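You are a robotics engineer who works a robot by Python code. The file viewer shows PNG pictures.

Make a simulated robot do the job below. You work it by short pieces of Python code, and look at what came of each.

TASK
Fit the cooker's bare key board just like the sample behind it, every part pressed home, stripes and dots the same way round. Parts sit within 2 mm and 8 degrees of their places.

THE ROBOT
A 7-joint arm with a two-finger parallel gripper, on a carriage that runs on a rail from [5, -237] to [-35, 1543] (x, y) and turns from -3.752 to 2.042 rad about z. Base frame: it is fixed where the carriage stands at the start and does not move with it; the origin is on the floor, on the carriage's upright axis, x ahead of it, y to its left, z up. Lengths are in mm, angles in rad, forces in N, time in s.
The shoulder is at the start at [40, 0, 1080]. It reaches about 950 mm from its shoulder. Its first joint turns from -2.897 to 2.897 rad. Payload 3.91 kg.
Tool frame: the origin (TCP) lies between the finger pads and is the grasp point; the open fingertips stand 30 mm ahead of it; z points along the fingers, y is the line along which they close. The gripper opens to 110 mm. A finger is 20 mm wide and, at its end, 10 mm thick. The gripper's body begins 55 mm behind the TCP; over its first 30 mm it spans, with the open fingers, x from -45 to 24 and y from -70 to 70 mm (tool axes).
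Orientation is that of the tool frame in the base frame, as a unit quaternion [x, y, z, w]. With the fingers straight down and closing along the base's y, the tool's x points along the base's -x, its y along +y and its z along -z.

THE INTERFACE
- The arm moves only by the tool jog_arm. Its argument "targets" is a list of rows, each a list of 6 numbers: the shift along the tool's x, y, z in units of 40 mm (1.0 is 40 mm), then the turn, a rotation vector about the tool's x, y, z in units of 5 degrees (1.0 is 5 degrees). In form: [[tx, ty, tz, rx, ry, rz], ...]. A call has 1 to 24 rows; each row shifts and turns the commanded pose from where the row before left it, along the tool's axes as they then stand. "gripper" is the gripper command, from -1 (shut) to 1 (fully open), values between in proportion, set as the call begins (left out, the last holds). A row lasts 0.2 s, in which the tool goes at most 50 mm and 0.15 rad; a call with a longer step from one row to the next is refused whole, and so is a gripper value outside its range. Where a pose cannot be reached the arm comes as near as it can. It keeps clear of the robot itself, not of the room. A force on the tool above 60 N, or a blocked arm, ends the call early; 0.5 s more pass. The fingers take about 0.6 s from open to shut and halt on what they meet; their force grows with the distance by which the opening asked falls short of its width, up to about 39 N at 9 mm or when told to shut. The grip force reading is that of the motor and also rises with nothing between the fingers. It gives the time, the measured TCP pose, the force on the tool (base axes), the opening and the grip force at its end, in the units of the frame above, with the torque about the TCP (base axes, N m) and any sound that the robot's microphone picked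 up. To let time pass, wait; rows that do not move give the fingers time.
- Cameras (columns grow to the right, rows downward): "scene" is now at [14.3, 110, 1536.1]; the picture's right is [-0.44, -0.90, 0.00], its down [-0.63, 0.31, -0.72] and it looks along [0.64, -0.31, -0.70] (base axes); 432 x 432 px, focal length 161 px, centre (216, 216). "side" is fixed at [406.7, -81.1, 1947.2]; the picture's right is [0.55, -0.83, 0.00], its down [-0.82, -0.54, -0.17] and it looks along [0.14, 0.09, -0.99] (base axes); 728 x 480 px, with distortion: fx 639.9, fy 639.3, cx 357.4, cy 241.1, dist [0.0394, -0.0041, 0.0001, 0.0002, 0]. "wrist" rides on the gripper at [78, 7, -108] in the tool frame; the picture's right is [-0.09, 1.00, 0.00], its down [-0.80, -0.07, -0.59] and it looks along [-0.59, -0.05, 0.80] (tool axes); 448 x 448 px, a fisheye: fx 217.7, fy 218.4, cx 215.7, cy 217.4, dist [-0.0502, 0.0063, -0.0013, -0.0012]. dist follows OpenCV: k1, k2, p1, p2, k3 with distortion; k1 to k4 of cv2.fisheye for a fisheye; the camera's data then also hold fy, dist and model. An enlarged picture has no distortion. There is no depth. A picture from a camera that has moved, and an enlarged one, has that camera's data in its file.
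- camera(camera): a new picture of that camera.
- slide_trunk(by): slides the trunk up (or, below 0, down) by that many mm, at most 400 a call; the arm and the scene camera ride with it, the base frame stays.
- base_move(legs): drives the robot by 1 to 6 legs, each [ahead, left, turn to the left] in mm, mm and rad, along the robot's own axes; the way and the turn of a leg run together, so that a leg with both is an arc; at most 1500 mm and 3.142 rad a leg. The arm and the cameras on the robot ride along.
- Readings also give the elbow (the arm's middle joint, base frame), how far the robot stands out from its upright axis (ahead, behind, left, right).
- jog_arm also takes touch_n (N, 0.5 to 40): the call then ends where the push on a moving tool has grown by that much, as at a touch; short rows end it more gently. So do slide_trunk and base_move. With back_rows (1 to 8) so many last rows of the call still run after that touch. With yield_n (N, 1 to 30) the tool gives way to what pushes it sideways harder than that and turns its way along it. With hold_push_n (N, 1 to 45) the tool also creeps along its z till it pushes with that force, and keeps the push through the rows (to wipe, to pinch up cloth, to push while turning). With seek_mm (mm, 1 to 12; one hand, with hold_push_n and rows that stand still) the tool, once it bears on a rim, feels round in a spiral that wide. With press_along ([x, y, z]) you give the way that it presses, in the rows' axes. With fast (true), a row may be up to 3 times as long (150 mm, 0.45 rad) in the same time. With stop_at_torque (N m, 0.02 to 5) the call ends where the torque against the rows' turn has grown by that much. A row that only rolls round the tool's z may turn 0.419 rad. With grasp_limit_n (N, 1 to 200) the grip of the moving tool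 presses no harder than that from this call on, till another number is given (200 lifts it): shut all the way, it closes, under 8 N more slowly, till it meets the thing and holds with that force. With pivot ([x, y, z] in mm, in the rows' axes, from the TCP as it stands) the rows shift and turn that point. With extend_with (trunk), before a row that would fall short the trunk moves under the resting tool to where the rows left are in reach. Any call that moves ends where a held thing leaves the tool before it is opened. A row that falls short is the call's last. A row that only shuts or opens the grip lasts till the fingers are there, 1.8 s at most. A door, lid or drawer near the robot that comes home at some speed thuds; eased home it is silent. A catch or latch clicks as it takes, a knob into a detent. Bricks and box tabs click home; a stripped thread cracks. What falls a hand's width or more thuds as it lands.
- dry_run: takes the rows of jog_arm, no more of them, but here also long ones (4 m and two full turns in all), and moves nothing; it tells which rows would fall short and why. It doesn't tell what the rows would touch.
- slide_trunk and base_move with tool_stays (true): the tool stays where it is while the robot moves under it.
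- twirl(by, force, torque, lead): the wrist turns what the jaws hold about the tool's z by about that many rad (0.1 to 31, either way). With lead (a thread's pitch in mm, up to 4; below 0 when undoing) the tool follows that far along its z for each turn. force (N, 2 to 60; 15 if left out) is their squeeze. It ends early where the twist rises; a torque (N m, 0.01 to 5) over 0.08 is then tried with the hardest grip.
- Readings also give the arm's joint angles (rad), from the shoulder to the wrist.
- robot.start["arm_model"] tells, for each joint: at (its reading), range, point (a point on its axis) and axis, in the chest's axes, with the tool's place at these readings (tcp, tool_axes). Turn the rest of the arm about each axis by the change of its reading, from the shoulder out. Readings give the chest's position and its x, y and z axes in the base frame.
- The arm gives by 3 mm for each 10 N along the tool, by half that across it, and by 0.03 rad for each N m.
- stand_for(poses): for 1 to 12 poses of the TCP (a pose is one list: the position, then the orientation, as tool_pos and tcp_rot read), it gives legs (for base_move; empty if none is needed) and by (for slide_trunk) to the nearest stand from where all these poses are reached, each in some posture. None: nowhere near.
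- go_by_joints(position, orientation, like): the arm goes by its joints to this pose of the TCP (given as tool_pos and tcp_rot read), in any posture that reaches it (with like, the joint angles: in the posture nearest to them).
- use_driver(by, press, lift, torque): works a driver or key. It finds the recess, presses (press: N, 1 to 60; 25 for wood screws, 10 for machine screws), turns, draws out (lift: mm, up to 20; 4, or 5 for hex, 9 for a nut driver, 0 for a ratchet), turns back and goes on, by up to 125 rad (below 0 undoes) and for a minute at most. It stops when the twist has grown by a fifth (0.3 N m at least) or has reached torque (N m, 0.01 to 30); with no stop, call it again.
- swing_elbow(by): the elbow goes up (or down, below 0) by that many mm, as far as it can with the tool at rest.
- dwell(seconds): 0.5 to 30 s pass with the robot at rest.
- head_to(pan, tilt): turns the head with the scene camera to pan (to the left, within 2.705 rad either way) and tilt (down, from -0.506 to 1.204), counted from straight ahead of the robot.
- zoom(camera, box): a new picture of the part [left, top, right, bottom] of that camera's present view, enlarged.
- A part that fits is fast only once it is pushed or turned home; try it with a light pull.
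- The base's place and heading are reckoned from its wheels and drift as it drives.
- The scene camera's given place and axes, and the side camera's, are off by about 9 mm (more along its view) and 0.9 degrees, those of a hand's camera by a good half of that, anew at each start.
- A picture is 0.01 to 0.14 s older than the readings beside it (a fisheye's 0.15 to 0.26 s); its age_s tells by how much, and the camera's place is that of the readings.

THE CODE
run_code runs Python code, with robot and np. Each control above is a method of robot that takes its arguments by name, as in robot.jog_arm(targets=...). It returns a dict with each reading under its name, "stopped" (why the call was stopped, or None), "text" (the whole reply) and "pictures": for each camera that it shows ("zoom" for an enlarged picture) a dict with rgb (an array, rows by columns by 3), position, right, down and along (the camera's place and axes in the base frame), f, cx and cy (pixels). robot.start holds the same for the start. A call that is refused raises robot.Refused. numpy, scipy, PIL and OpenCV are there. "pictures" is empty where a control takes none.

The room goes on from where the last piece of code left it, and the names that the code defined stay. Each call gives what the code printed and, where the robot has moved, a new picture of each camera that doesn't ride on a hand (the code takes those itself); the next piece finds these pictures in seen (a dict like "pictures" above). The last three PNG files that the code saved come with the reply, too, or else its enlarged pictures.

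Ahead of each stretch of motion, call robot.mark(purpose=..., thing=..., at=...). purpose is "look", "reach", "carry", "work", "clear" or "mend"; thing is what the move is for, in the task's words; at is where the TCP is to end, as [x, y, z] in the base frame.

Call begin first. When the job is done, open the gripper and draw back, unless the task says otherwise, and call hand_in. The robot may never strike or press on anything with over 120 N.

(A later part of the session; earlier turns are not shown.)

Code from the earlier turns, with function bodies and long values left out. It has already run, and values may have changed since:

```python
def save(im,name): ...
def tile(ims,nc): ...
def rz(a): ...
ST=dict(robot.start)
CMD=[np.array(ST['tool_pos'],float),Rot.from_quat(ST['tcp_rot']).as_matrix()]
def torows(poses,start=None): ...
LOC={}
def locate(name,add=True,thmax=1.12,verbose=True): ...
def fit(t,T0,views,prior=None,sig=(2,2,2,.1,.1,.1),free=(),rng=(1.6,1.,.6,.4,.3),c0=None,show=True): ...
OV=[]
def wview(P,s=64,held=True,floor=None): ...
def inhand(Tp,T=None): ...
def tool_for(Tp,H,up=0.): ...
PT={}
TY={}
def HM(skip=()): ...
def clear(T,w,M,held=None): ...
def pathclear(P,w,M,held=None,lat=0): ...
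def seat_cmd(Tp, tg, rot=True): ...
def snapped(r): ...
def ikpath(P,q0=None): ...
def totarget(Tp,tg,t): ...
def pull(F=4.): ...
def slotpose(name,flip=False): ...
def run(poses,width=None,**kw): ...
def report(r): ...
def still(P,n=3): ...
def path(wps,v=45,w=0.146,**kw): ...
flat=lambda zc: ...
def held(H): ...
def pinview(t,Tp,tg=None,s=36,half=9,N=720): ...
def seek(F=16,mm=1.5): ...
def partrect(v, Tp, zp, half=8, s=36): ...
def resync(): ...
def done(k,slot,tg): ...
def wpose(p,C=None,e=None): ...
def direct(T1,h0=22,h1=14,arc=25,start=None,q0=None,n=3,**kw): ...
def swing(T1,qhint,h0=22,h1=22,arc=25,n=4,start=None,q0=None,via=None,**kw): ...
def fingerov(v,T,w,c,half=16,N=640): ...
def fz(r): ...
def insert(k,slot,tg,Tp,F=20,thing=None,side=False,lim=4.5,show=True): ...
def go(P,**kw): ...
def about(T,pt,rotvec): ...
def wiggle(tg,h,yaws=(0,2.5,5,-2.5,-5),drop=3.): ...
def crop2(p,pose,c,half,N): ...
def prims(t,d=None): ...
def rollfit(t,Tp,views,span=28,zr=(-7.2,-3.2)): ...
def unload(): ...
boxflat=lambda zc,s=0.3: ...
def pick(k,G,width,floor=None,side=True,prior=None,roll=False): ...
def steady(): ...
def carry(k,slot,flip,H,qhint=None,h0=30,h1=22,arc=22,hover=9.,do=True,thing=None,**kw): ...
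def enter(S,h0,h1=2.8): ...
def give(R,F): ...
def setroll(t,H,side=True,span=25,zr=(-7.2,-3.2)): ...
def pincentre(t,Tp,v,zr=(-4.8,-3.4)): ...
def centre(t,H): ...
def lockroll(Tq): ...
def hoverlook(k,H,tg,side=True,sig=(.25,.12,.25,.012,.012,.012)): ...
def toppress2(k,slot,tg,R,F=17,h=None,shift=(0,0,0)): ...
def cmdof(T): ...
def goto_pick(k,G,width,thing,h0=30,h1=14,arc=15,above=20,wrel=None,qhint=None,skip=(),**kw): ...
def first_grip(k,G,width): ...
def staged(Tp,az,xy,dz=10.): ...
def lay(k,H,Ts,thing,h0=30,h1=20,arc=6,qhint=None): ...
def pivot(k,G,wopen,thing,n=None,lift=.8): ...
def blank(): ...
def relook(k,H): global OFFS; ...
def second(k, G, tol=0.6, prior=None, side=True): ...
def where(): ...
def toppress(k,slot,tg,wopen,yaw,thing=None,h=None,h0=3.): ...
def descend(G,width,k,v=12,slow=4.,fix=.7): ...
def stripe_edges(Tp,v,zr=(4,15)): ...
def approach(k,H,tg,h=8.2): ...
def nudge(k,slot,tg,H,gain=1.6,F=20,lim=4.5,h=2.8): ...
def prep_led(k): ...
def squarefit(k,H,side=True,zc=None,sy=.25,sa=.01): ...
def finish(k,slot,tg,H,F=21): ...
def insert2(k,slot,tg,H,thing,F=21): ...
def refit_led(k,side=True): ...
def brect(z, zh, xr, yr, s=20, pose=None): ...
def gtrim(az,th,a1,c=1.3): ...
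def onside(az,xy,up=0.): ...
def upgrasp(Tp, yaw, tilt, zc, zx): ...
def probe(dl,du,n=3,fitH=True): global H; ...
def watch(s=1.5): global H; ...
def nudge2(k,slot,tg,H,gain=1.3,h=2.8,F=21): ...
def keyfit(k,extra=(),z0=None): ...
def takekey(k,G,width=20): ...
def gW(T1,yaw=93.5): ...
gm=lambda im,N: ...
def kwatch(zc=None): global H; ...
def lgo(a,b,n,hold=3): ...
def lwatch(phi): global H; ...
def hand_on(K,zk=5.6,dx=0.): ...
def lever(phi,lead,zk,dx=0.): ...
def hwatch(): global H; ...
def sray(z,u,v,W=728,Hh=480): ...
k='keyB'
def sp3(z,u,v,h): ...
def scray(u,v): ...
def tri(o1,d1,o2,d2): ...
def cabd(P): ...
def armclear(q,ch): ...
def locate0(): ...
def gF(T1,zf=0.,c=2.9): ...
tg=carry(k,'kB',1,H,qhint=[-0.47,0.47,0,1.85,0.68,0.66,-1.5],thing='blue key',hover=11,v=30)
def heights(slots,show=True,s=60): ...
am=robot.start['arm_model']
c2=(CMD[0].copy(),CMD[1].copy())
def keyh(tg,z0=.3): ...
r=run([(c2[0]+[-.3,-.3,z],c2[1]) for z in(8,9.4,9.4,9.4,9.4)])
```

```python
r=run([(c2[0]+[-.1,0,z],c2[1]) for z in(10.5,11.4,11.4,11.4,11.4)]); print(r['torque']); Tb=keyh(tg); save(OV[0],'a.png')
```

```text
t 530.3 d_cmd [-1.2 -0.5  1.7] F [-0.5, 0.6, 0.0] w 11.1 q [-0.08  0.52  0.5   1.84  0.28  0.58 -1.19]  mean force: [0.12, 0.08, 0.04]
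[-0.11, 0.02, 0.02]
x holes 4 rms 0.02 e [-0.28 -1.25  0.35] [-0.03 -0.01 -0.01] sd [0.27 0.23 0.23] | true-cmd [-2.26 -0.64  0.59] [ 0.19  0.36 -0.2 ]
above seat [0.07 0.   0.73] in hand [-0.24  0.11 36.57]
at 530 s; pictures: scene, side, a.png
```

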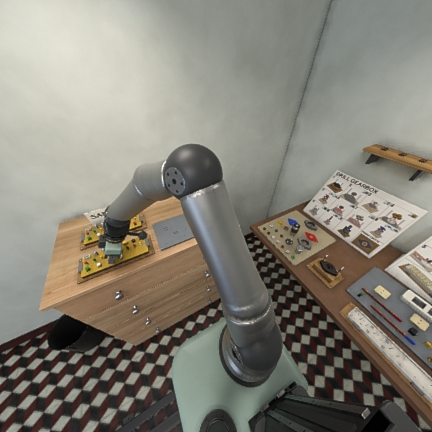

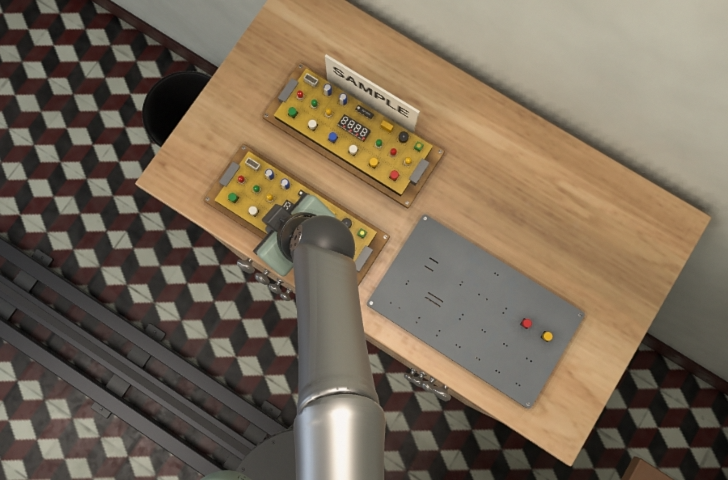

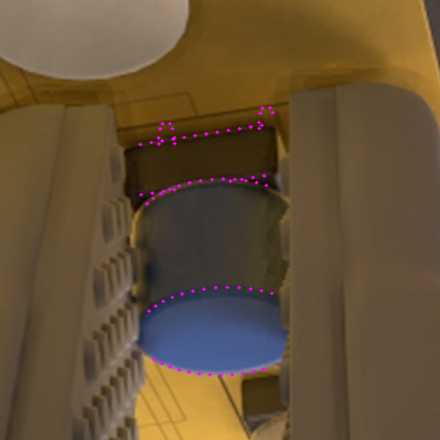

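```python
H=inhand(Tb)
robot.mark(purpose='mend',thing='blue key, lift out to insert afresh',at=list(map(float,LOC['T'][0]+[0,0,7.5])))
c3=(CMD[0].copy(),CMD[1].copy())
r=run([(c3[0]+[0,0,z],c3[1]) for z in(1.5,3.5,5.5,7.2,8,8,8)])
Tq,H2=hoverlook(k,H,tg,side=False); print(H2[0],H[0])
```

```text
t 532.6 d_cmd [-1.2  0.3  0.9] F [0.1, 0.2, -1.2] w 11.1 q [-0.08  0.5   0.5   1.84  0.29  0.6  -1.19]  mean force: [0.06, -0.1, -0.03] | heard: pop
x holes 4 rms 0.02 e [-0.8  -0.38  0.31] [-0.01  0.02  0.05] sd [0.29 0.25 0.24] | true-cmd [-2.39 -0.61  1.18] [ 0.35  0.33 -0.22]
as gripped: tips to target [[0.02, -0.14, -9.37], [0.02, -0.15, -9.36]] turn [-0.2   0.04  0.11]
fit key pos [497.35 133.64 983.32] axis [-0.01 -0.    1.  ] x [-1.   -0.02 -0.01] moved [-0.    0.04  0.04] [ 0.02 -0.25 -0.  ] sd [0.08 0.21 0.14] [0.56 0.48 0.11] {}
in hand [-0.3   0.09 36.56] change [-0.06 -0.02 -0.01] [ 0.22 -0.05 -0.11] corners along the part [1.12, 10.26]
tips to target [[-0.03, -0.18, -9.43], [-0.03, -0.2, -9.39]] turn [-0.21  0.29  0.11]
[-0.3   0.09 36.56] [-0.24  0.11 36.57]
at 533 s; pictures: scene, side, a.png
```

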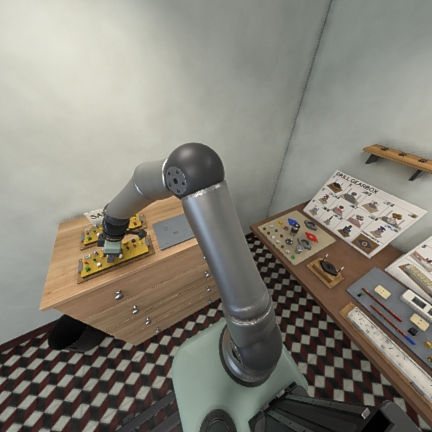

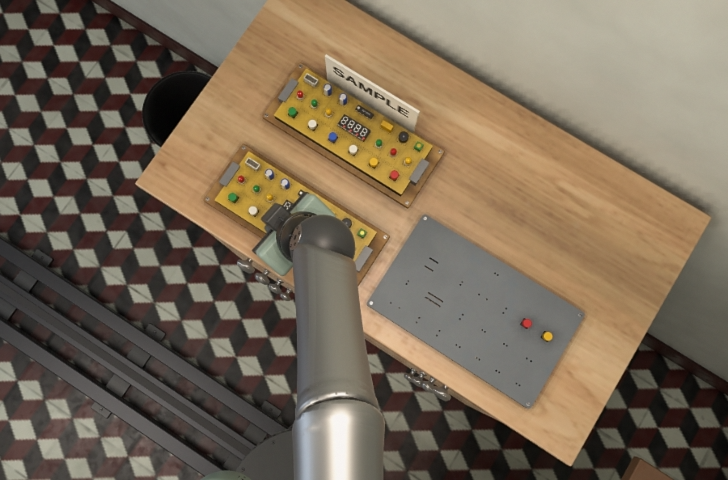

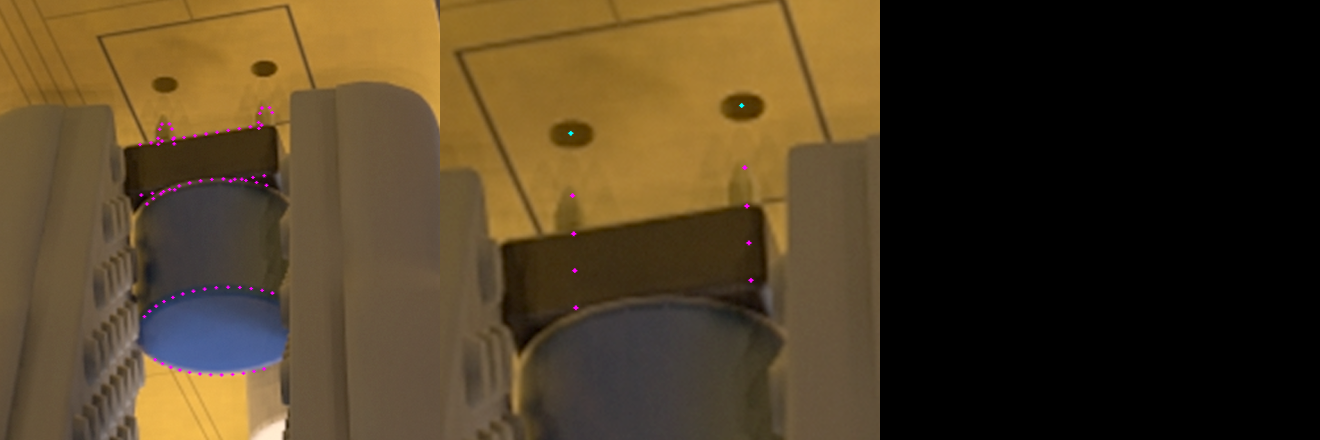

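```python
H=(H2[0]+[0,-.2,0],H2[1])
Tp=held(H); S=seat_cmd(Tp,tg,rot=False); S=(S[0]+[0,0,.8],S[1])
robot.mark(purpose='work',thing='press the blue key home',at=list(map(float,S[0])))
r=enter(S,Tp[0][2]-tg[0][2]); locate('x',add=False); Tq=held(H); totarget(Tq,tg,'key')
save(pinview('key',Tq,tg,s=40,half=12,N=640),'a.png')
```

```text
t 534.0 d_cmd [-1.1 -1.6  1.6] F [1.0, 0.1, 4.6] w 11.1 q [-0.07  0.51  0.5   1.84  0.29  0.58 -1.19]  mean force: [0.0, 0.38, 4.1]
x holes 4 rms 0.04 e [-0.61 -0.29 -0.38] [-0.02  0.01  0.05] sd [0.28 0.23 0.24] | true-cmd [-2.07 -0.57  1.86] [ 0.46  0.19 -0.27]
tips to target [[-0.45, -0.12, -4.35], [-0.45, -0.14, -4.29]] turn [-0.32  0.42  0.16]
at 534 s; pictures: scene, side, a.png
```

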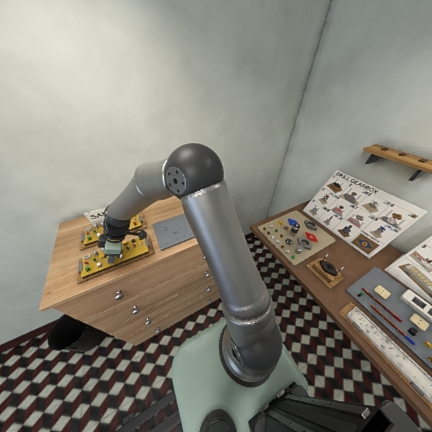

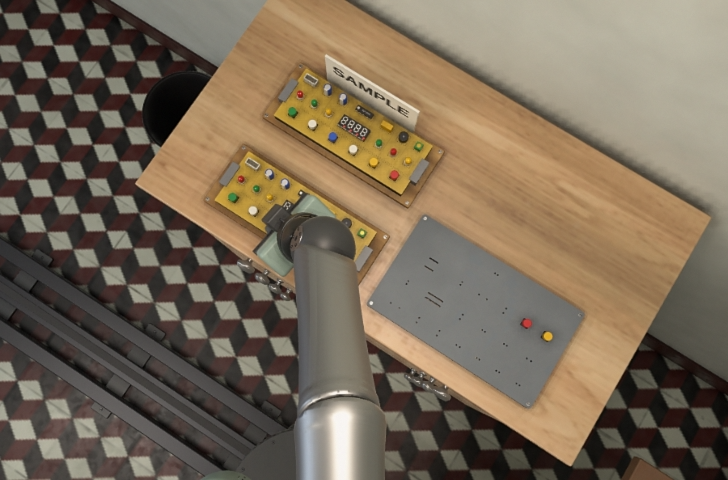

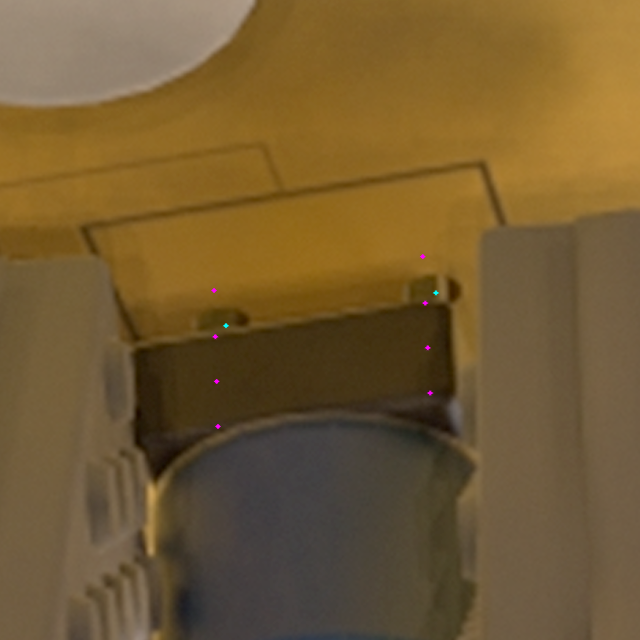

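```python
c4=(CMD[0].copy(),CMD[1].copy())
r=run([(c4[0]+[-.6,-.1,-z],c4[1]) for z in(2,4.5,7,9.5,11.5,11.5,11.5)]); print(r['torque']); Tb=keyh(tg); save(OV[0],'a.png')
```

```text
t 535.5 d_cmd [-1.4 -0.3  8.3] F [-2.5, -0.6, 20.0] w 11.1 q [-0.06  0.52  0.52  1.85  0.3   0.56 -1.21]  mean force: [-2.61, -0.44, 19.71] | heard: snap
[0.36, 0.07, 0.06]
x holes 4 rms 0.04 e [-1.15 -0.25 -0.63] [-0.02  0.03 -0.06] sd [0.26 0.21 0.23] | true-cmd [-2.25 -1.    8.91] [ 1.16  0.05 -0.22]
above seat [-0.27  0.01  0.03] in hand [-0.32 -0.14 36.62]
at 536 s; pictures: scene, side, a.png
```

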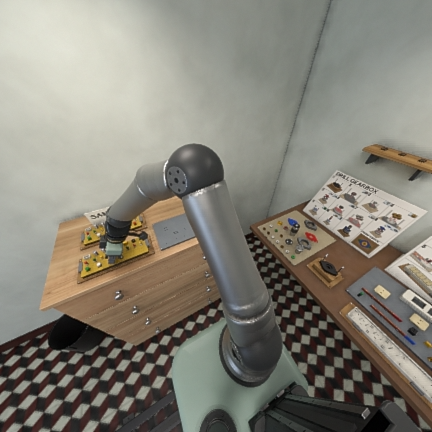

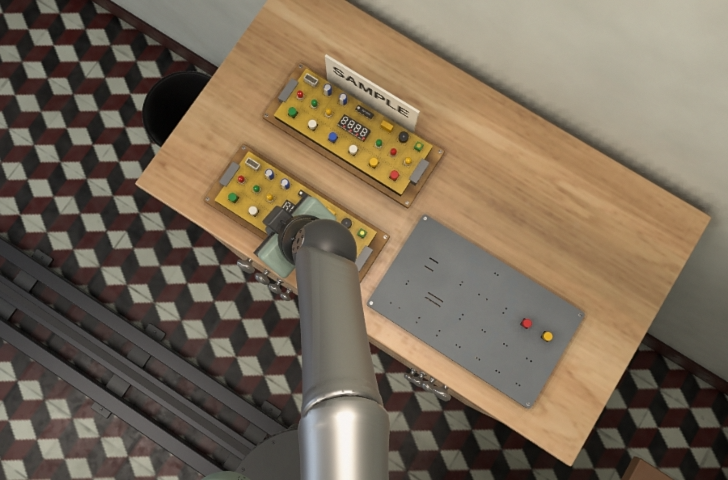

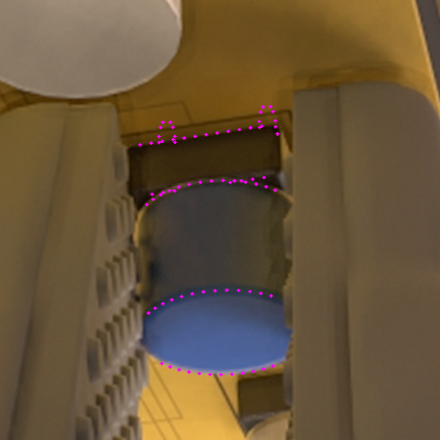

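```python
c5=(CMD[0].copy(),CMD[1].copy())
robot.mark(purpose='work',thing='check the blue key with a light pull',at=list(map(float,LOC['T'][0])))
r=run([(c5[0]+[0,0,z],c5[1]) for z in(2.5,5,6.8,7.8,8.3,8.3,8.3,8.3)]); print(r['torque']); Tb=keyh(tg); save(OV[0],'a.png')
```

```text
t 537.2 d_cmd [-1.4 -0.   0.3] F [1.4, 2.3, 1.0] w 11.1 q [-0.07  0.52  0.51  1.85  0.29  0.57 -1.2 ]  mean force: [0.97, 2.82, 1.93]
[0.16, -0.01, 0.0]
x holes 4 rms 0.06 e [-1.94  0.31  0.48] [0.01 0.05 0.1 ] sd [0.27 0.22 0.23] | true-cmd [-2.25 -0.74  1.11] [ 0.74  0.19 -0.19]
above seat [-0.21  0.01  0.42] in hand [-0.32 -0.3  36.6 ]
at 537 s; pictures: scene, side, a.png
```

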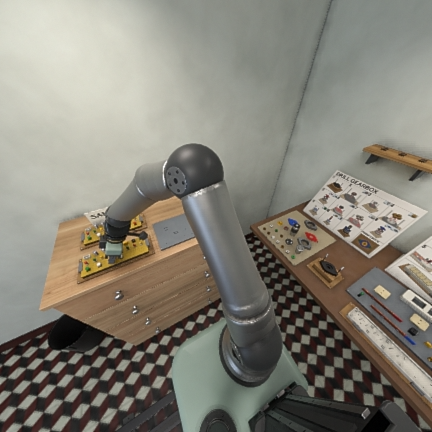

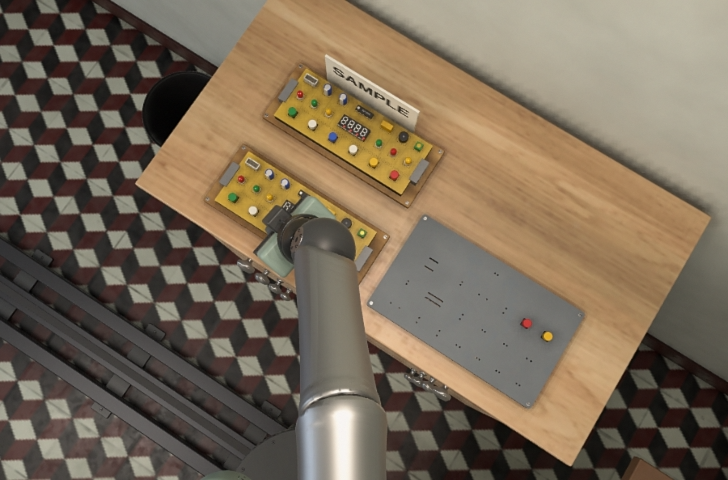

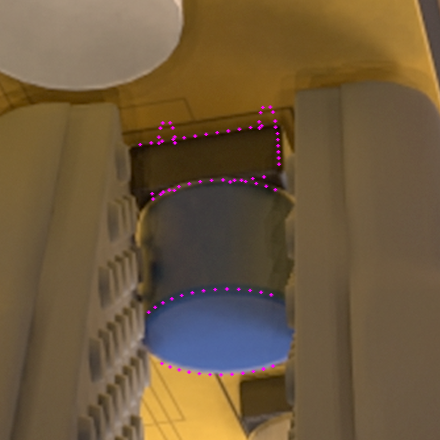

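```python
r=run([(c5[0]+[.2,.4,z],c5[1]) for z in(9.3,10.3,10.3,10.3,10.3)]); print(r['torque']); Tb=keyh(tg); save(OV[0],'a.png')
```

```text
t 538.3 d_cmd [-2.1  0.1 -1.3] F [0.1, 0.1, -2.8] w 11.1 q [-0.08  0.52  0.5   1.85  0.28  0.58 -1.19]  mean force: [-0.09, 0.46, -2.73]
[-0.03, 0.01, 0.0]
x holes 4 rms 0.03 e [-1.39  0.54  0.61] [0.08 0.02 0.05] sd [0.27 0.23 0.24] | true-cmd [-2.34 -0.9  -0.66] [ 0.38  0.34 -0.2 ]
above seat [-0.28  0.01  0.53] in hand [-0.28 -0.2  36.6 ]
at 538 s; pictures: scene, side, a.png
```

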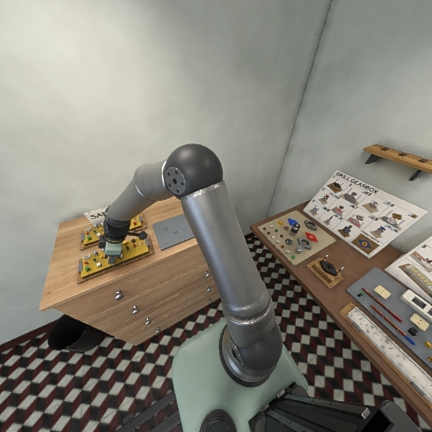

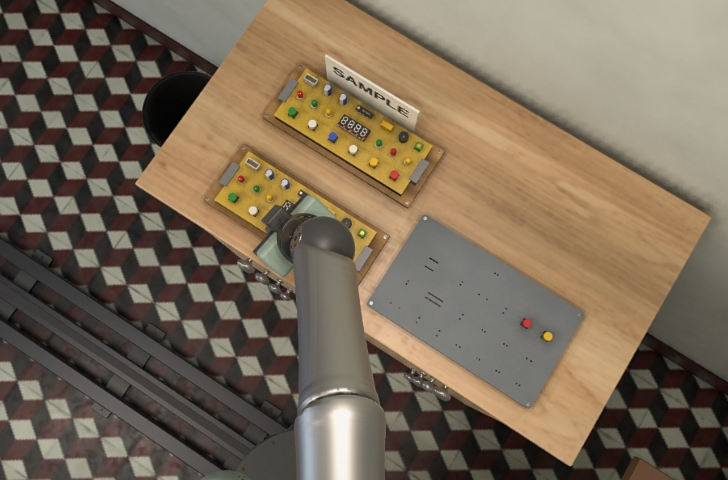

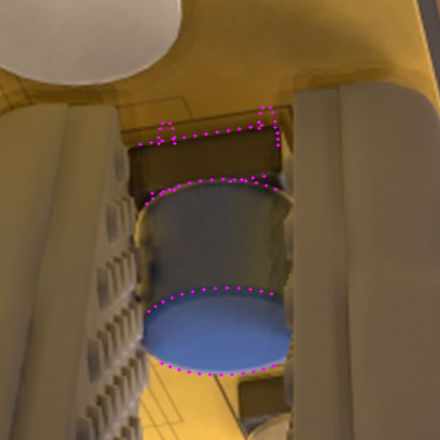

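```python
done('keyB','kB',tg)
k='keyY'; print(PT[k],PT['keyR'])
PT[k]=(PT[k][0],rz(np.radians(1.2)))
G=upgrasp(PT[k],1.2,15,2.2,4.2); print(G, clear(G,20,HM([k])))
pre=cmdof((G[0]+[0,0,20],G[1]))
P=direct(pre,h0=28,h1=14,arc=14,v1=2,acc=9); print(pathclear(P,20,HM(['keyB']))); print(ikpath(P)[0][::3])
for sl in('kY','kR'):
    t_=slotpose(sl,0); I=tool_for(t_,inhand(PT[k],G)); print(sl,clear(I,20,HM([k])))
```

```text
(array([ 587.7 , -304.79,  960.09]), array([[ 1.  , -0.01,  0.01],
       [ 0.01,  1.  , -0.  ],
       [-0.01,  0.  ,  1.  ]])) (array([ 586.88, -268.96,  960.13]), array([[ 1.  , -0.01,  0.  ],
       [ 0.01,  1.  , -0.  ],
       [-0.  ,  0.  ,  1.  ]]))
(array([ 582.14, -304.91,  993.85]), array([[-0.97, -0.02,  0.26],
       [-0.02,  1.  ,  0.01],
       [-0.26,  0.  , -0.97]])) {'fing': 1.9, 'body': 77.8, 'motor': 86.7, 'cam': 108.1, 'wrist': 119.0}
direct 15 err 0.0 max step [0.03 0.04 0.07 0.04 0.03 0.03 0.09] end [ 0.14  0.44 -0.1   1.82  0.18  0.64 -0.37]
{'fing': (4.3, 0.0), 'body': (57.9, 0.0), 'motor': (91.3, 0.0), 'cam': (83.8, 0.0), 'wrist': (105.9, 0.0)}
[[-0.08  0.5   0.5   1.84  0.28  0.6  -1.18]
 [-0.    0.38  0.43  1.91  0.32  0.63 -1.08]
 [ 0.08  0.3   0.26  1.97  0.31  0.62 -0.87]
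 [ 0.12  0.32  0.06  1.92  0.23  0.64 -0.6 ]
 [ 0.13  0.41 -0.08  1.82  0.17  0.66 -0.39]]
kY {'fing': 1.8, 'body': 77.8, 'motor': 95.6, 'cam': 184.3, 'wrist': 133.4}
kR {'fing': 1.8, 'body': 87.5, 'motor': 93.1, 'cam': 184.3, 'wrist': 134.5}
at 538 s; pictures: none, as the robot has not moved
```

```python
unload()
T=goto_pick(k,G,20,'yellow key',skip=['keyB'],wrel=17,h0=28,arc=14)
T1=keyfit(k); save(tile(OV,2),'a.png')
```

```text
direct 15 err 0.0 max step [0.03 0.04 0.07 0.04 0.03 0.03 0.09] end [ 0.14  0.44 -0.1   1.82  0.18  0.64 -0.37]
t 539.6 d_cmd [-1.8  0.3  0.3] F [0.3, -0.5, 1.0] w 17.4 q [-0.06  0.46  0.5   1.84  0.3   0.63 -1.17]  
rows 16 clear {'fing': (18.0, 0.3), 'body': (84.2, 0.3), 'motor': (102.9, 12.7), 'cam': (117.4, 0.0), 'wrist': (128.5, 0.7)}
t 542.9 d_cmd [-0.3  0.1 -2.1] F [0.2, 0.2, 0.0] w 20.1 q [ 0.16  0.44 -0.08  1.82  0.17  0.63 -0.37]  mean force: [-0.09, 0.18, -0.32]
x holes 22 rms 0.15 e [-0.73 -0.54  0.74] [-0.06 -0.05  0.04] sd [0.08 0.07 0.06] | true-cmd [-2.6  -0.48 -0.54] [ 0.12 -0.19 -0.02]
fit key pos [ 587.78 -304.86  959.98] axis [ 0. -0.  1.] x [ 1.    0.01 -0.  ] moved [ 0.08 -0.07 -0.11] [ 0.07  0.05 -0.44] sd [0.05 0.04 0.1 ] [0.37 0.38 0.7 ] {}
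at 543 s; pictures: scene, side, fit.png, a.png
```

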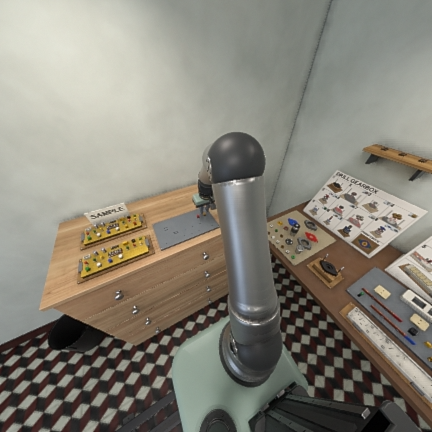

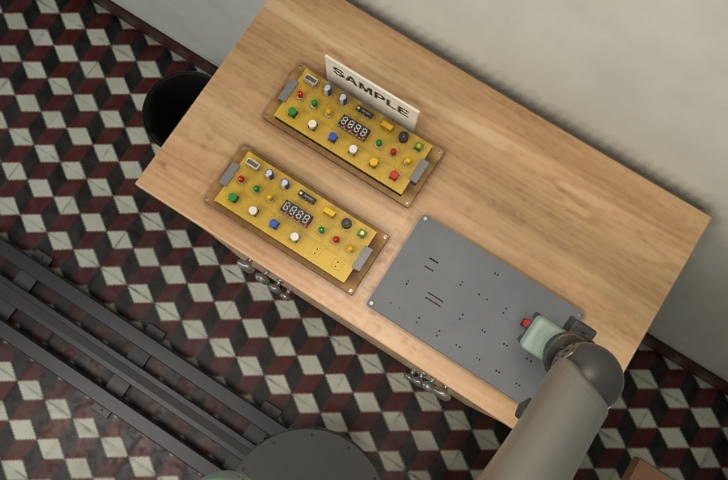

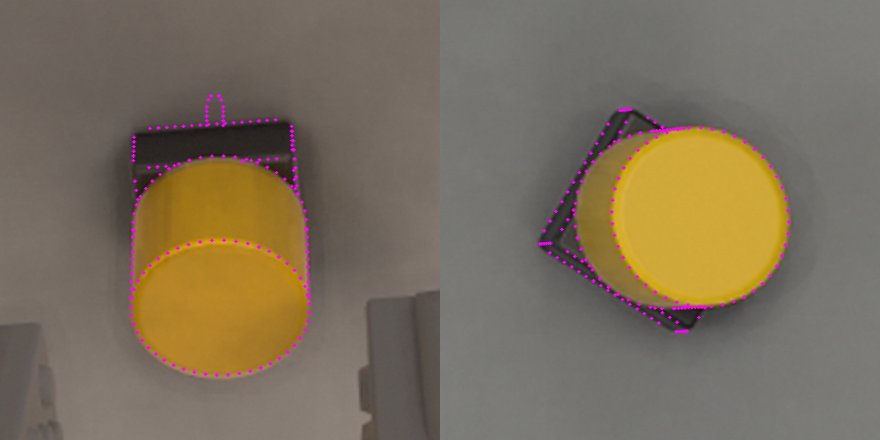

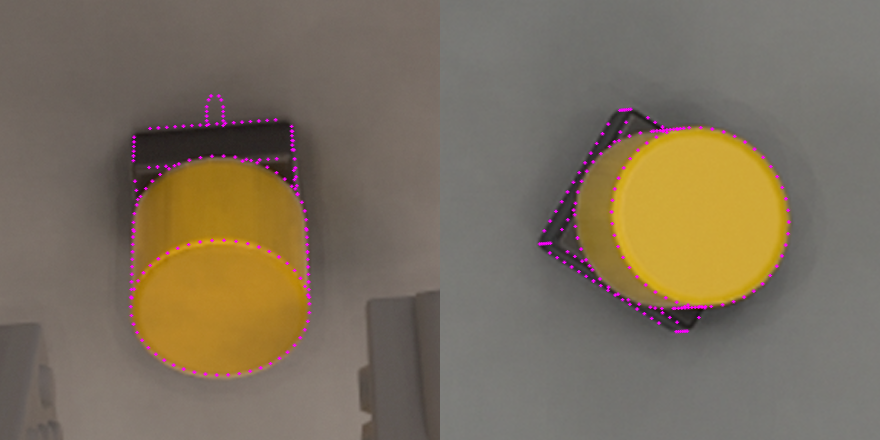

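```python
PT[k]=(T1[0],rz(np.radians(.9))); G=upgrasp(PT[k],1.2,15,2.4,4.4)
H=takekey(k,G); save(tile(OV,1),'a.png')
```

```text
clear at grasp {'fing': 2.0, 'body': 77.9, 'motor': 86.8, 'cam': 108.2, 'wrist': 119.0}
t 545.3 d_cmd [-2.1 -0.4 -1.6] F [0.1, 0.1, 0.2] w 20.1 q [ 0.15  0.47 -0.08  1.84  0.17  0.59 -0.37]  
x holes 22 rms 0.14 e [-0.31  1.16 -1.05] [-0.15  0.05  0.02] sd [0.05 0.05 0.05] | true-cmd [-2.71  0.15 -1.45] [-0.2  -0.07 -0.04]
off plan [-0.21  0.34 -1.03]
t 545.8 d_cmd [-2.1  1.  -1.1] F [-0.3, -0.5, 0.6] w 20.1 q [ 0.15  0.47 -0.08  1.84  0.16  0.59 -0.36]  
t 546.6 d_cmd [-2.   1.  -1.1] F [0.2, -0.6, 0.9] w 11.3 q [ 0.15  0.47 -0.08  1.84  0.16  0.59 -0.36]  mean force: [-0.33, -0.26, 0.07]
x holes 22 rms 0.17 e [-1.56  0.88  0.34] [-0.16 -0.02 -0.04] sd [0.06 0.05 0.05] | true-cmd [-3.08 -0.06 -1.29] [-0.18 -0.13 -0.03]
vs plan [-0.37 -0.2   0.16]
[ 3.05  0.37 34.51]
fit key pos [ 587.96 -305.17  959.98] axis [ 0. -0.  1.] x [ 1.    0.01 -0.  ] moved [ 0.21 -0.32  0.  ] [ 0.03  0.23 -0.09] sd [0.13 0.15 0.11] [0.64 0.6  1.  ] {}
in hand [ 2.88  0.06 34.55] change [-0.17 -0.32  0.04] [-0.01  0.23  0.1 ] corners along the part [2.53, 7.76]
at 547 s; pictures: scene, side, a.png
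```

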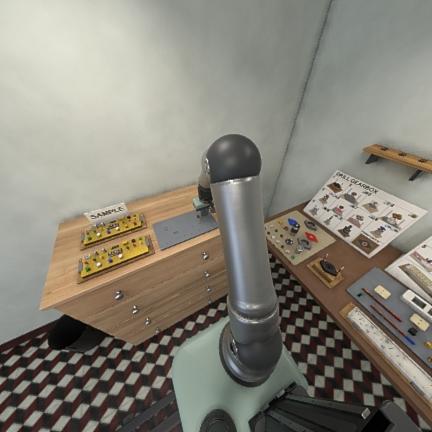

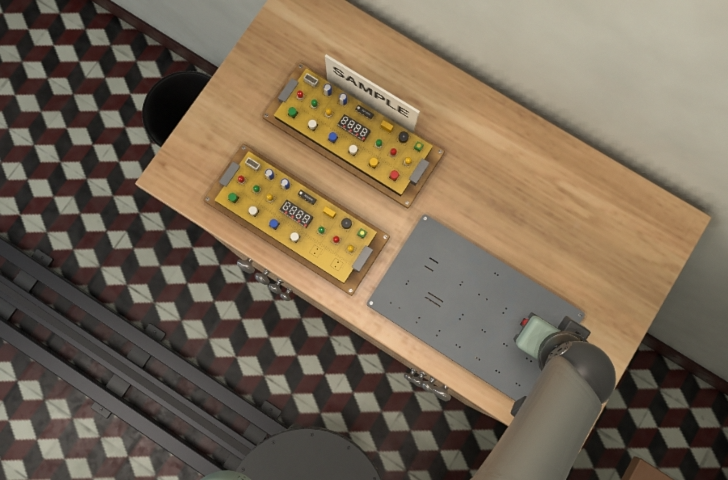

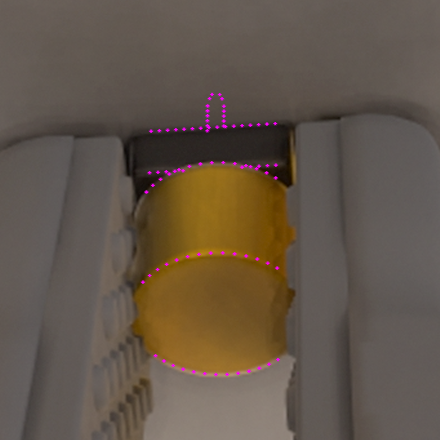

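```python
tg=carry(k,'kY',0,H,h0=30,arc=14,thing='yellow key',v=36,hover=9.5)
print(ST['gripper_width'],ST['stopped'])
Tq,H2=hoverlook(k,H,tg,side=False); print(H2[0],H[0])
```

```text
direct 15 err 0.0 max step [0.08 0.04 0.01 0.04 0.04 0.03 0.1 ] end [-0.63  0.37 -0.07  1.91 -0.19  0.64  0.69]
seat clear {'fing': 2.0, 'body': 77.9, 'motor': 95.7, 'cam': 184.2, 'wrist': 133.6}
rows 18 clear {'fing': (6.9, 0.0), 'body': (81.6, 0.0), 'motor': (99.7, 1.0), 'cam': (113.4, 0.0), 'wrist': (124.2, 0.0), 'part': (-0.3, 0.0)}
t 550.3 d_cmd [-2.   0.5  0.6] F [-0.5, 0.7, 0.3] w 11.3 q [-0.67  0.37 -0.11  1.92 -0.16  0.63  0.66]  mean force: [0.16, -0.2, -0.1]
11.3 None
x holes 22 rms 0.09 e [-0.29  0.93 -0.04] [-0.12  0.03 -0.  ] sd [0.13 0.05 0.13] | true-cmd [-3.25  0.13 -0.4 ] [ 0.41  0.05 -0.03]
as gripped: tips to target [[2.88, -0.31, -9.4], [2.88, -0.3, -9.4]] turn [-0.41 -0.05  0.03]
fit key pos [496.13  57.74 983.33] axis [ 0.01 -0.01  1.  ] x [ 1.    0.02 -0.01] moved [ 0.03 -0.03  0.01] [0.13 0.29 0.  ] sd [0.17 0.08 0.18] [0.48 0.55 0.11] {}
in hand [ 2.89  0.05 34.54] change [ 0.   -0.01 -0.02] [-0.13  0.28  0.04] corners along the part [2.48, 7.8]
tips to target [[2.92, -0.31, -9.44], [2.92, -0.31, -9.39]] turn [-0.54 -0.34  0.03]
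[ 2.89  0.05 34.54] [ 2.88  0.06 34.55]
at 551 s; pictures: scene, side, a.png
```

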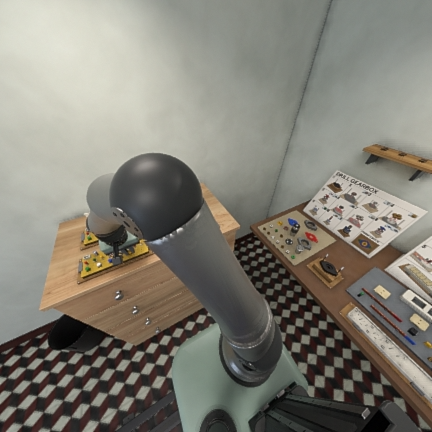

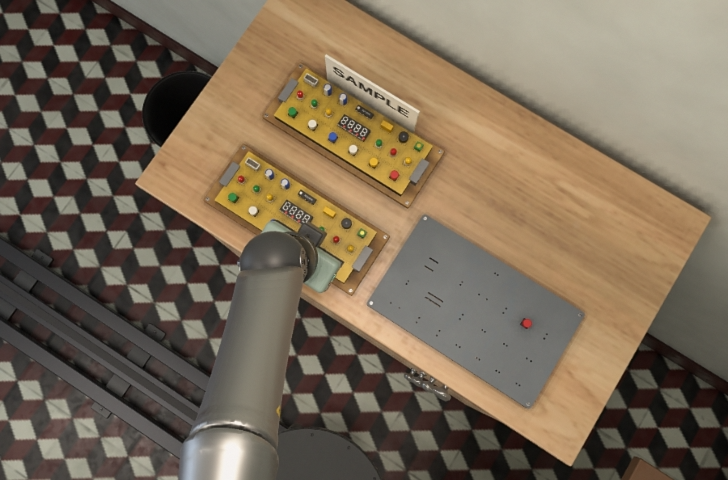

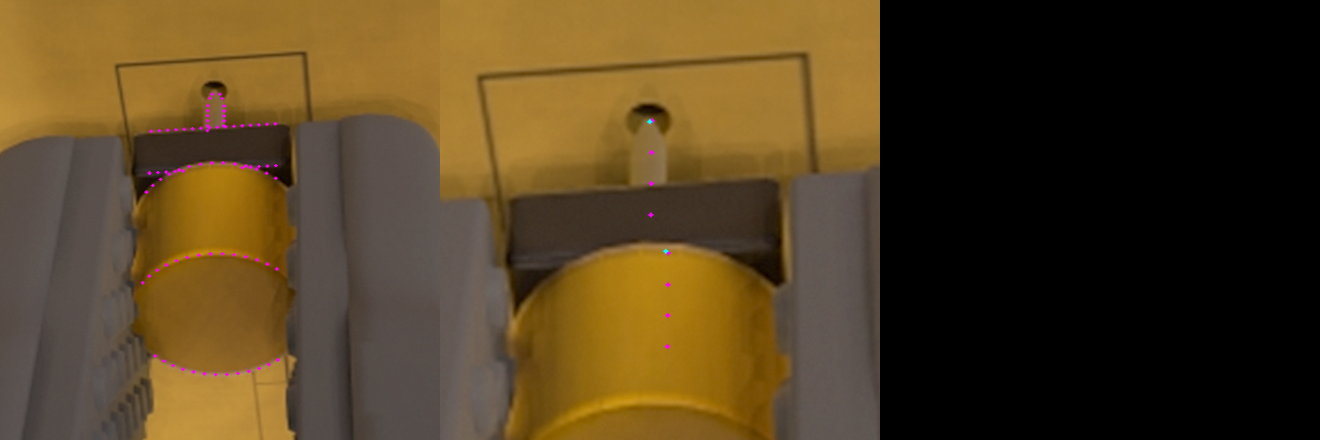

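```python
H=(H2[0]+[0,-.1,0],H2[1])
Tp=approach(k,H,tg)
S=seat_cmd(Tp,tg)
robot.mark(purpose='work',thing='press the yellow key home',at=list(map(float,S[0])))
r=enter(S,Tp[0][2]-tg[0][2]); locate('x',add=False); Tq=held(H); totarget(Tq,tg,'key')
save(pinview('key',Tq,tg,s=40,half=12,N=640),'a.png')
```

```text
t 551.7 d_cmd [-1.8 -1.1 -1.6] F [-0.3, 0.6, -0.9] w 11.3 q [-0.68  0.38 -0.12  1.91 -0.17  0.64  0.66]  mean force: [-0.17, -0.04, 0.0]
x holes 23 rms 0.09 e [-0.35  0.9  -1.24] [-0.04 -0.02  0.02] sd [0.1  0.04 0.1 ] | true-cmd [-2.55 -0.27 -0.18] [ 0.28  0.15 -0.09]
tips to target [[-0.63, 0.48, -8.42], [-0.63, 0.49, -8.4]] turn [ 0.12 -0.1   0.06]
t 553.4 d_cmd [-1.1  0.1  2.5] F [-0.6, -0.3, 2.8] w 11.3 q [-0.68  0.39 -0.12  1.92 -0.17  0.62  0.67]  mean force: [-0.57, -0.16, 3.51]
x holes 22 rms 0.07 e [-1.46  1.42  0.13] [-0.08  0.09 -0.01] sd [0.12 0.04 0.12] | true-cmd [-2.48 -0.23  1.85] [ 0.18  0.12 -0.15]
tips to target [[-0.09, 0.04, -4.83], [-0.09, 0.04, -4.83]] turn [0.1  0.03 0.06]
at 553 s; pictures: scene, side, a.png
```

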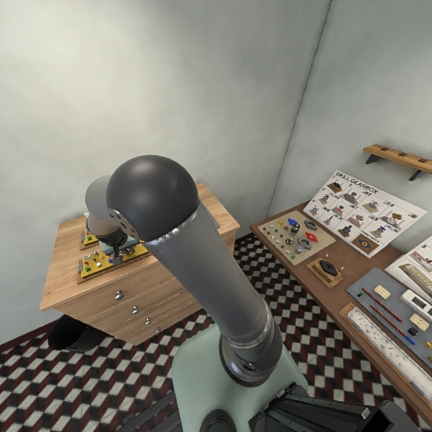

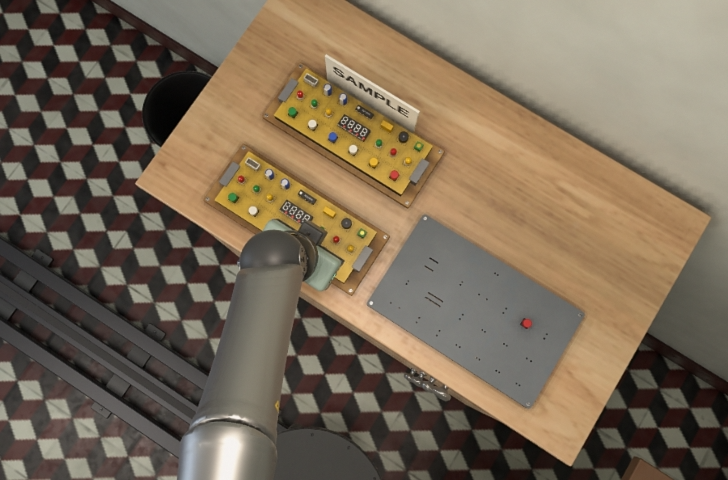

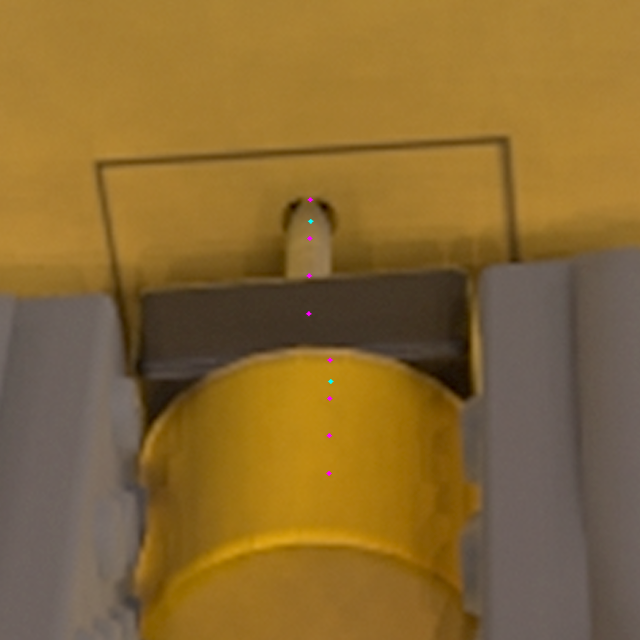

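```python
def presshome(k,slot,tg,H,depth=11.3,dxy=(-.4,0),thing='key'):
    c=(CMD[0].copy(),CMD[1].copy())
    r=run([(c[0]+np.r_[dxy,0]*z+[0,0,-depth*z],c[1]) for z in(.18,.4,.62,.83,1,1,1)]); ok=snapped(r)
    locate('x',add=False); totarget(held(H),tg,TY[k])
    if ok:
        d=(LOC['T'][0]-CMD[0])[2]; c=(CMD[0].copy(),CMD[1].copy()); up=d+.9
        robot.mark(purpose='work',thing='check the %s with a light pull'%thing,at=list(map(float,LOC['T'][0])))
        r=run([(c[0]-np.r_[dxy,0]*z+[0,0,up*z],c[1]) for z in(.3,.58,.78,.9,1,1,1,1)])
        locate('x',add=False); totarget(held(H),tg,TY[k])
    save(pinview(TY[k],held(H),tg,s=40,half=12,N=640),'a.png'); return ok
ok=presshome(k,'kY',tg,H,thing='yellow key'); print(ok)
```

```text
t 554.9 d_cmd [-1.4 -1.   7. ] F [1.0, -0.3, 19.3] w 11.3 q [-0.68  0.39 -0.13  1.93 -0.18  0.6   0.68]  mean force: [0.89, -0.86, 19.02] | heard: snap
x holes 20 rms 0.10 e [-0.25  1.13 -0.21] [-0.06  0.04  0.  ] sd [0.13 0.04 0.12] | true-cmd [-2.6  -0.26  8.07] [ 0.45 -0.47 -0.11]
tips to target [[0.01, -0.12, 0.22], [0.02, -0.11, 0.14]] turn [-0.16  0.62  0.02]
t 556.6 d_cmd [-1.4 -0.9 -1.6] F [-0.1, 0.4, -3.5] w 11.3 q [-0.68  0.39 -0.12  1.92 -0.17  0.61  0.67]  mean force: [-0.03, 0.76, -2.94]
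x holes 20 rms 0.10 e [-0.51  2.58 -0.1 ] [-0.02  0.05 -0.03] sd [0.13 0.04 0.12] | true-cmd [-2.53 -0.14 -0.64] [ 0.19  0.33 -0.15]
tips to target [[0.11, -0.06, 0.0], [0.11, -0.05, 0.03]] turn [ 0.09 -0.18  0.06]
True
at 557 s; pictures: scene, side, a.png
```

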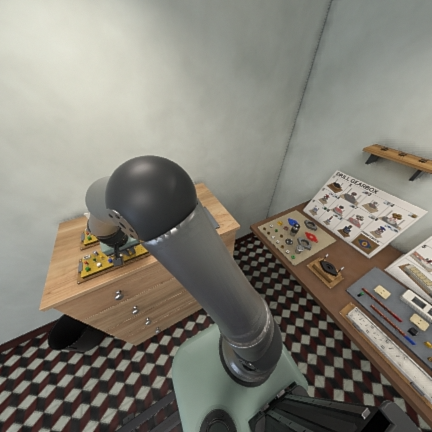

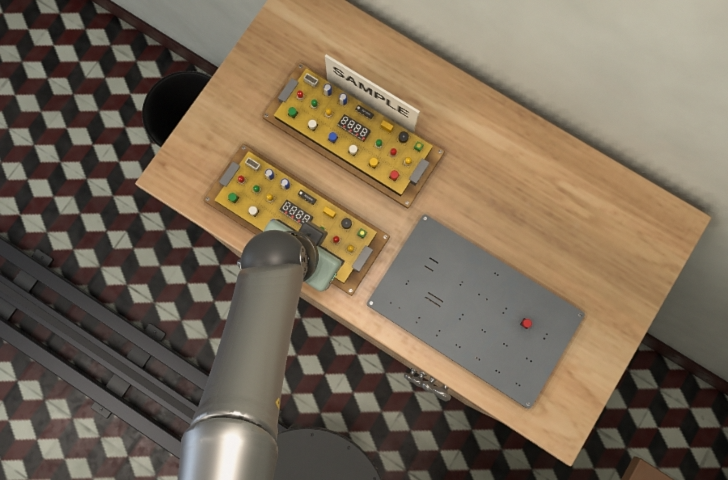

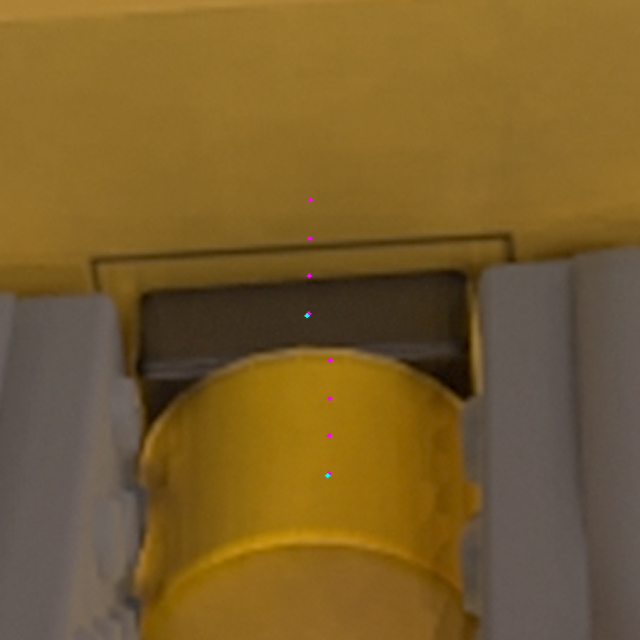

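```python
done(k,'kY',tg)
_=heights(['kW2','kB','kW1','kG'])
prev=k; k='keyR'
PT[k]=(PT[k][0],rz(np.radians(1.2)))
G=upgrasp(PT[k],1.2,15,2.4,4.4); print(clear(G,20,HM([k])))
t_=slotpose('kR',0); I=tool_for(t_,inhand(PT[k],G)); print('at kR',clear(I,20,HM([k])))
unload()
T=goto_pick(k,G,20,'red key',skip=[prev],wrel=17,h0=28,arc=12)
T1=keyfit(k)
```

```text
kW2 key off [0.12 0.09 0.33] turn [ 0.7 -1.3  0.5]
kB key off [-0.09  0.1   0.18] turn [-0.6  0.   0.9]
kW1 key off [-0.01  0.38  0.14] turn [ 1.1 -2.1  0.4]
kG key off [-0.06  0.17  1.2 ] turn [ 0.1 -0.5 -1.6]
{'fing': 2.2, 'body': 80.4, 'motor': 96.0, 'cam': 108.4, 'wrist': 119.2}
at kR {'fing': 2.0, 'body': 78.0, 'motor': 93.3, 'cam': 184.5, 'wrist': 133.6}
direct 13 err 0.0 max step [0.1  0.03 0.01 0.03 0.05 0.03 0.13] end [ 0.06  0.43 -0.11  1.84  0.15  0.62 -0.28]
t 557.9 d_cmd [-0.3 -1.2 -1.4] F [-0.3, 0.6, 0.5] w 17.4 q [-0.67  0.35 -0.12  1.9  -0.17  0.67  0.65]  
rows 14 clear {'fing': (21.1, 9.0), 'body': (97.2, 10.7), 'motor': (103.1, 10.7), 'cam': (128.7, 10.7), 'wrist': (139.5, 10.7)}
t 560.8 d_cmd [-2.5  0.5 -0.2] F [-0.3, 0.2, 0.1] w 20.1 q [ 0.06  0.42 -0.1   1.85  0.14  0.62 -0.28]  mean force: [0.0, 0.5, -0.16]
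x holes 22 rms 0.12 e [-0.89  0.81  0.11] [-0.15  0.03  0.03] sd [0.07 0.07 0.05] | true-cmd [-3.31  0.07 -0.44] [-0.27  0.13 -0.07]
fit key pos [ 586.96 -269.04  960.05] axis [-0.  0.  1.] x [1.   0.01 0.  ] moved [ 0.05 -0.06 -0.08] [-0.13 -0.21 -0.46] sd [0.05 0.04 0.11] [0.37 0.4  0.76] {}
at 561 s; pictures: scene, side, h.png, fit.png
```

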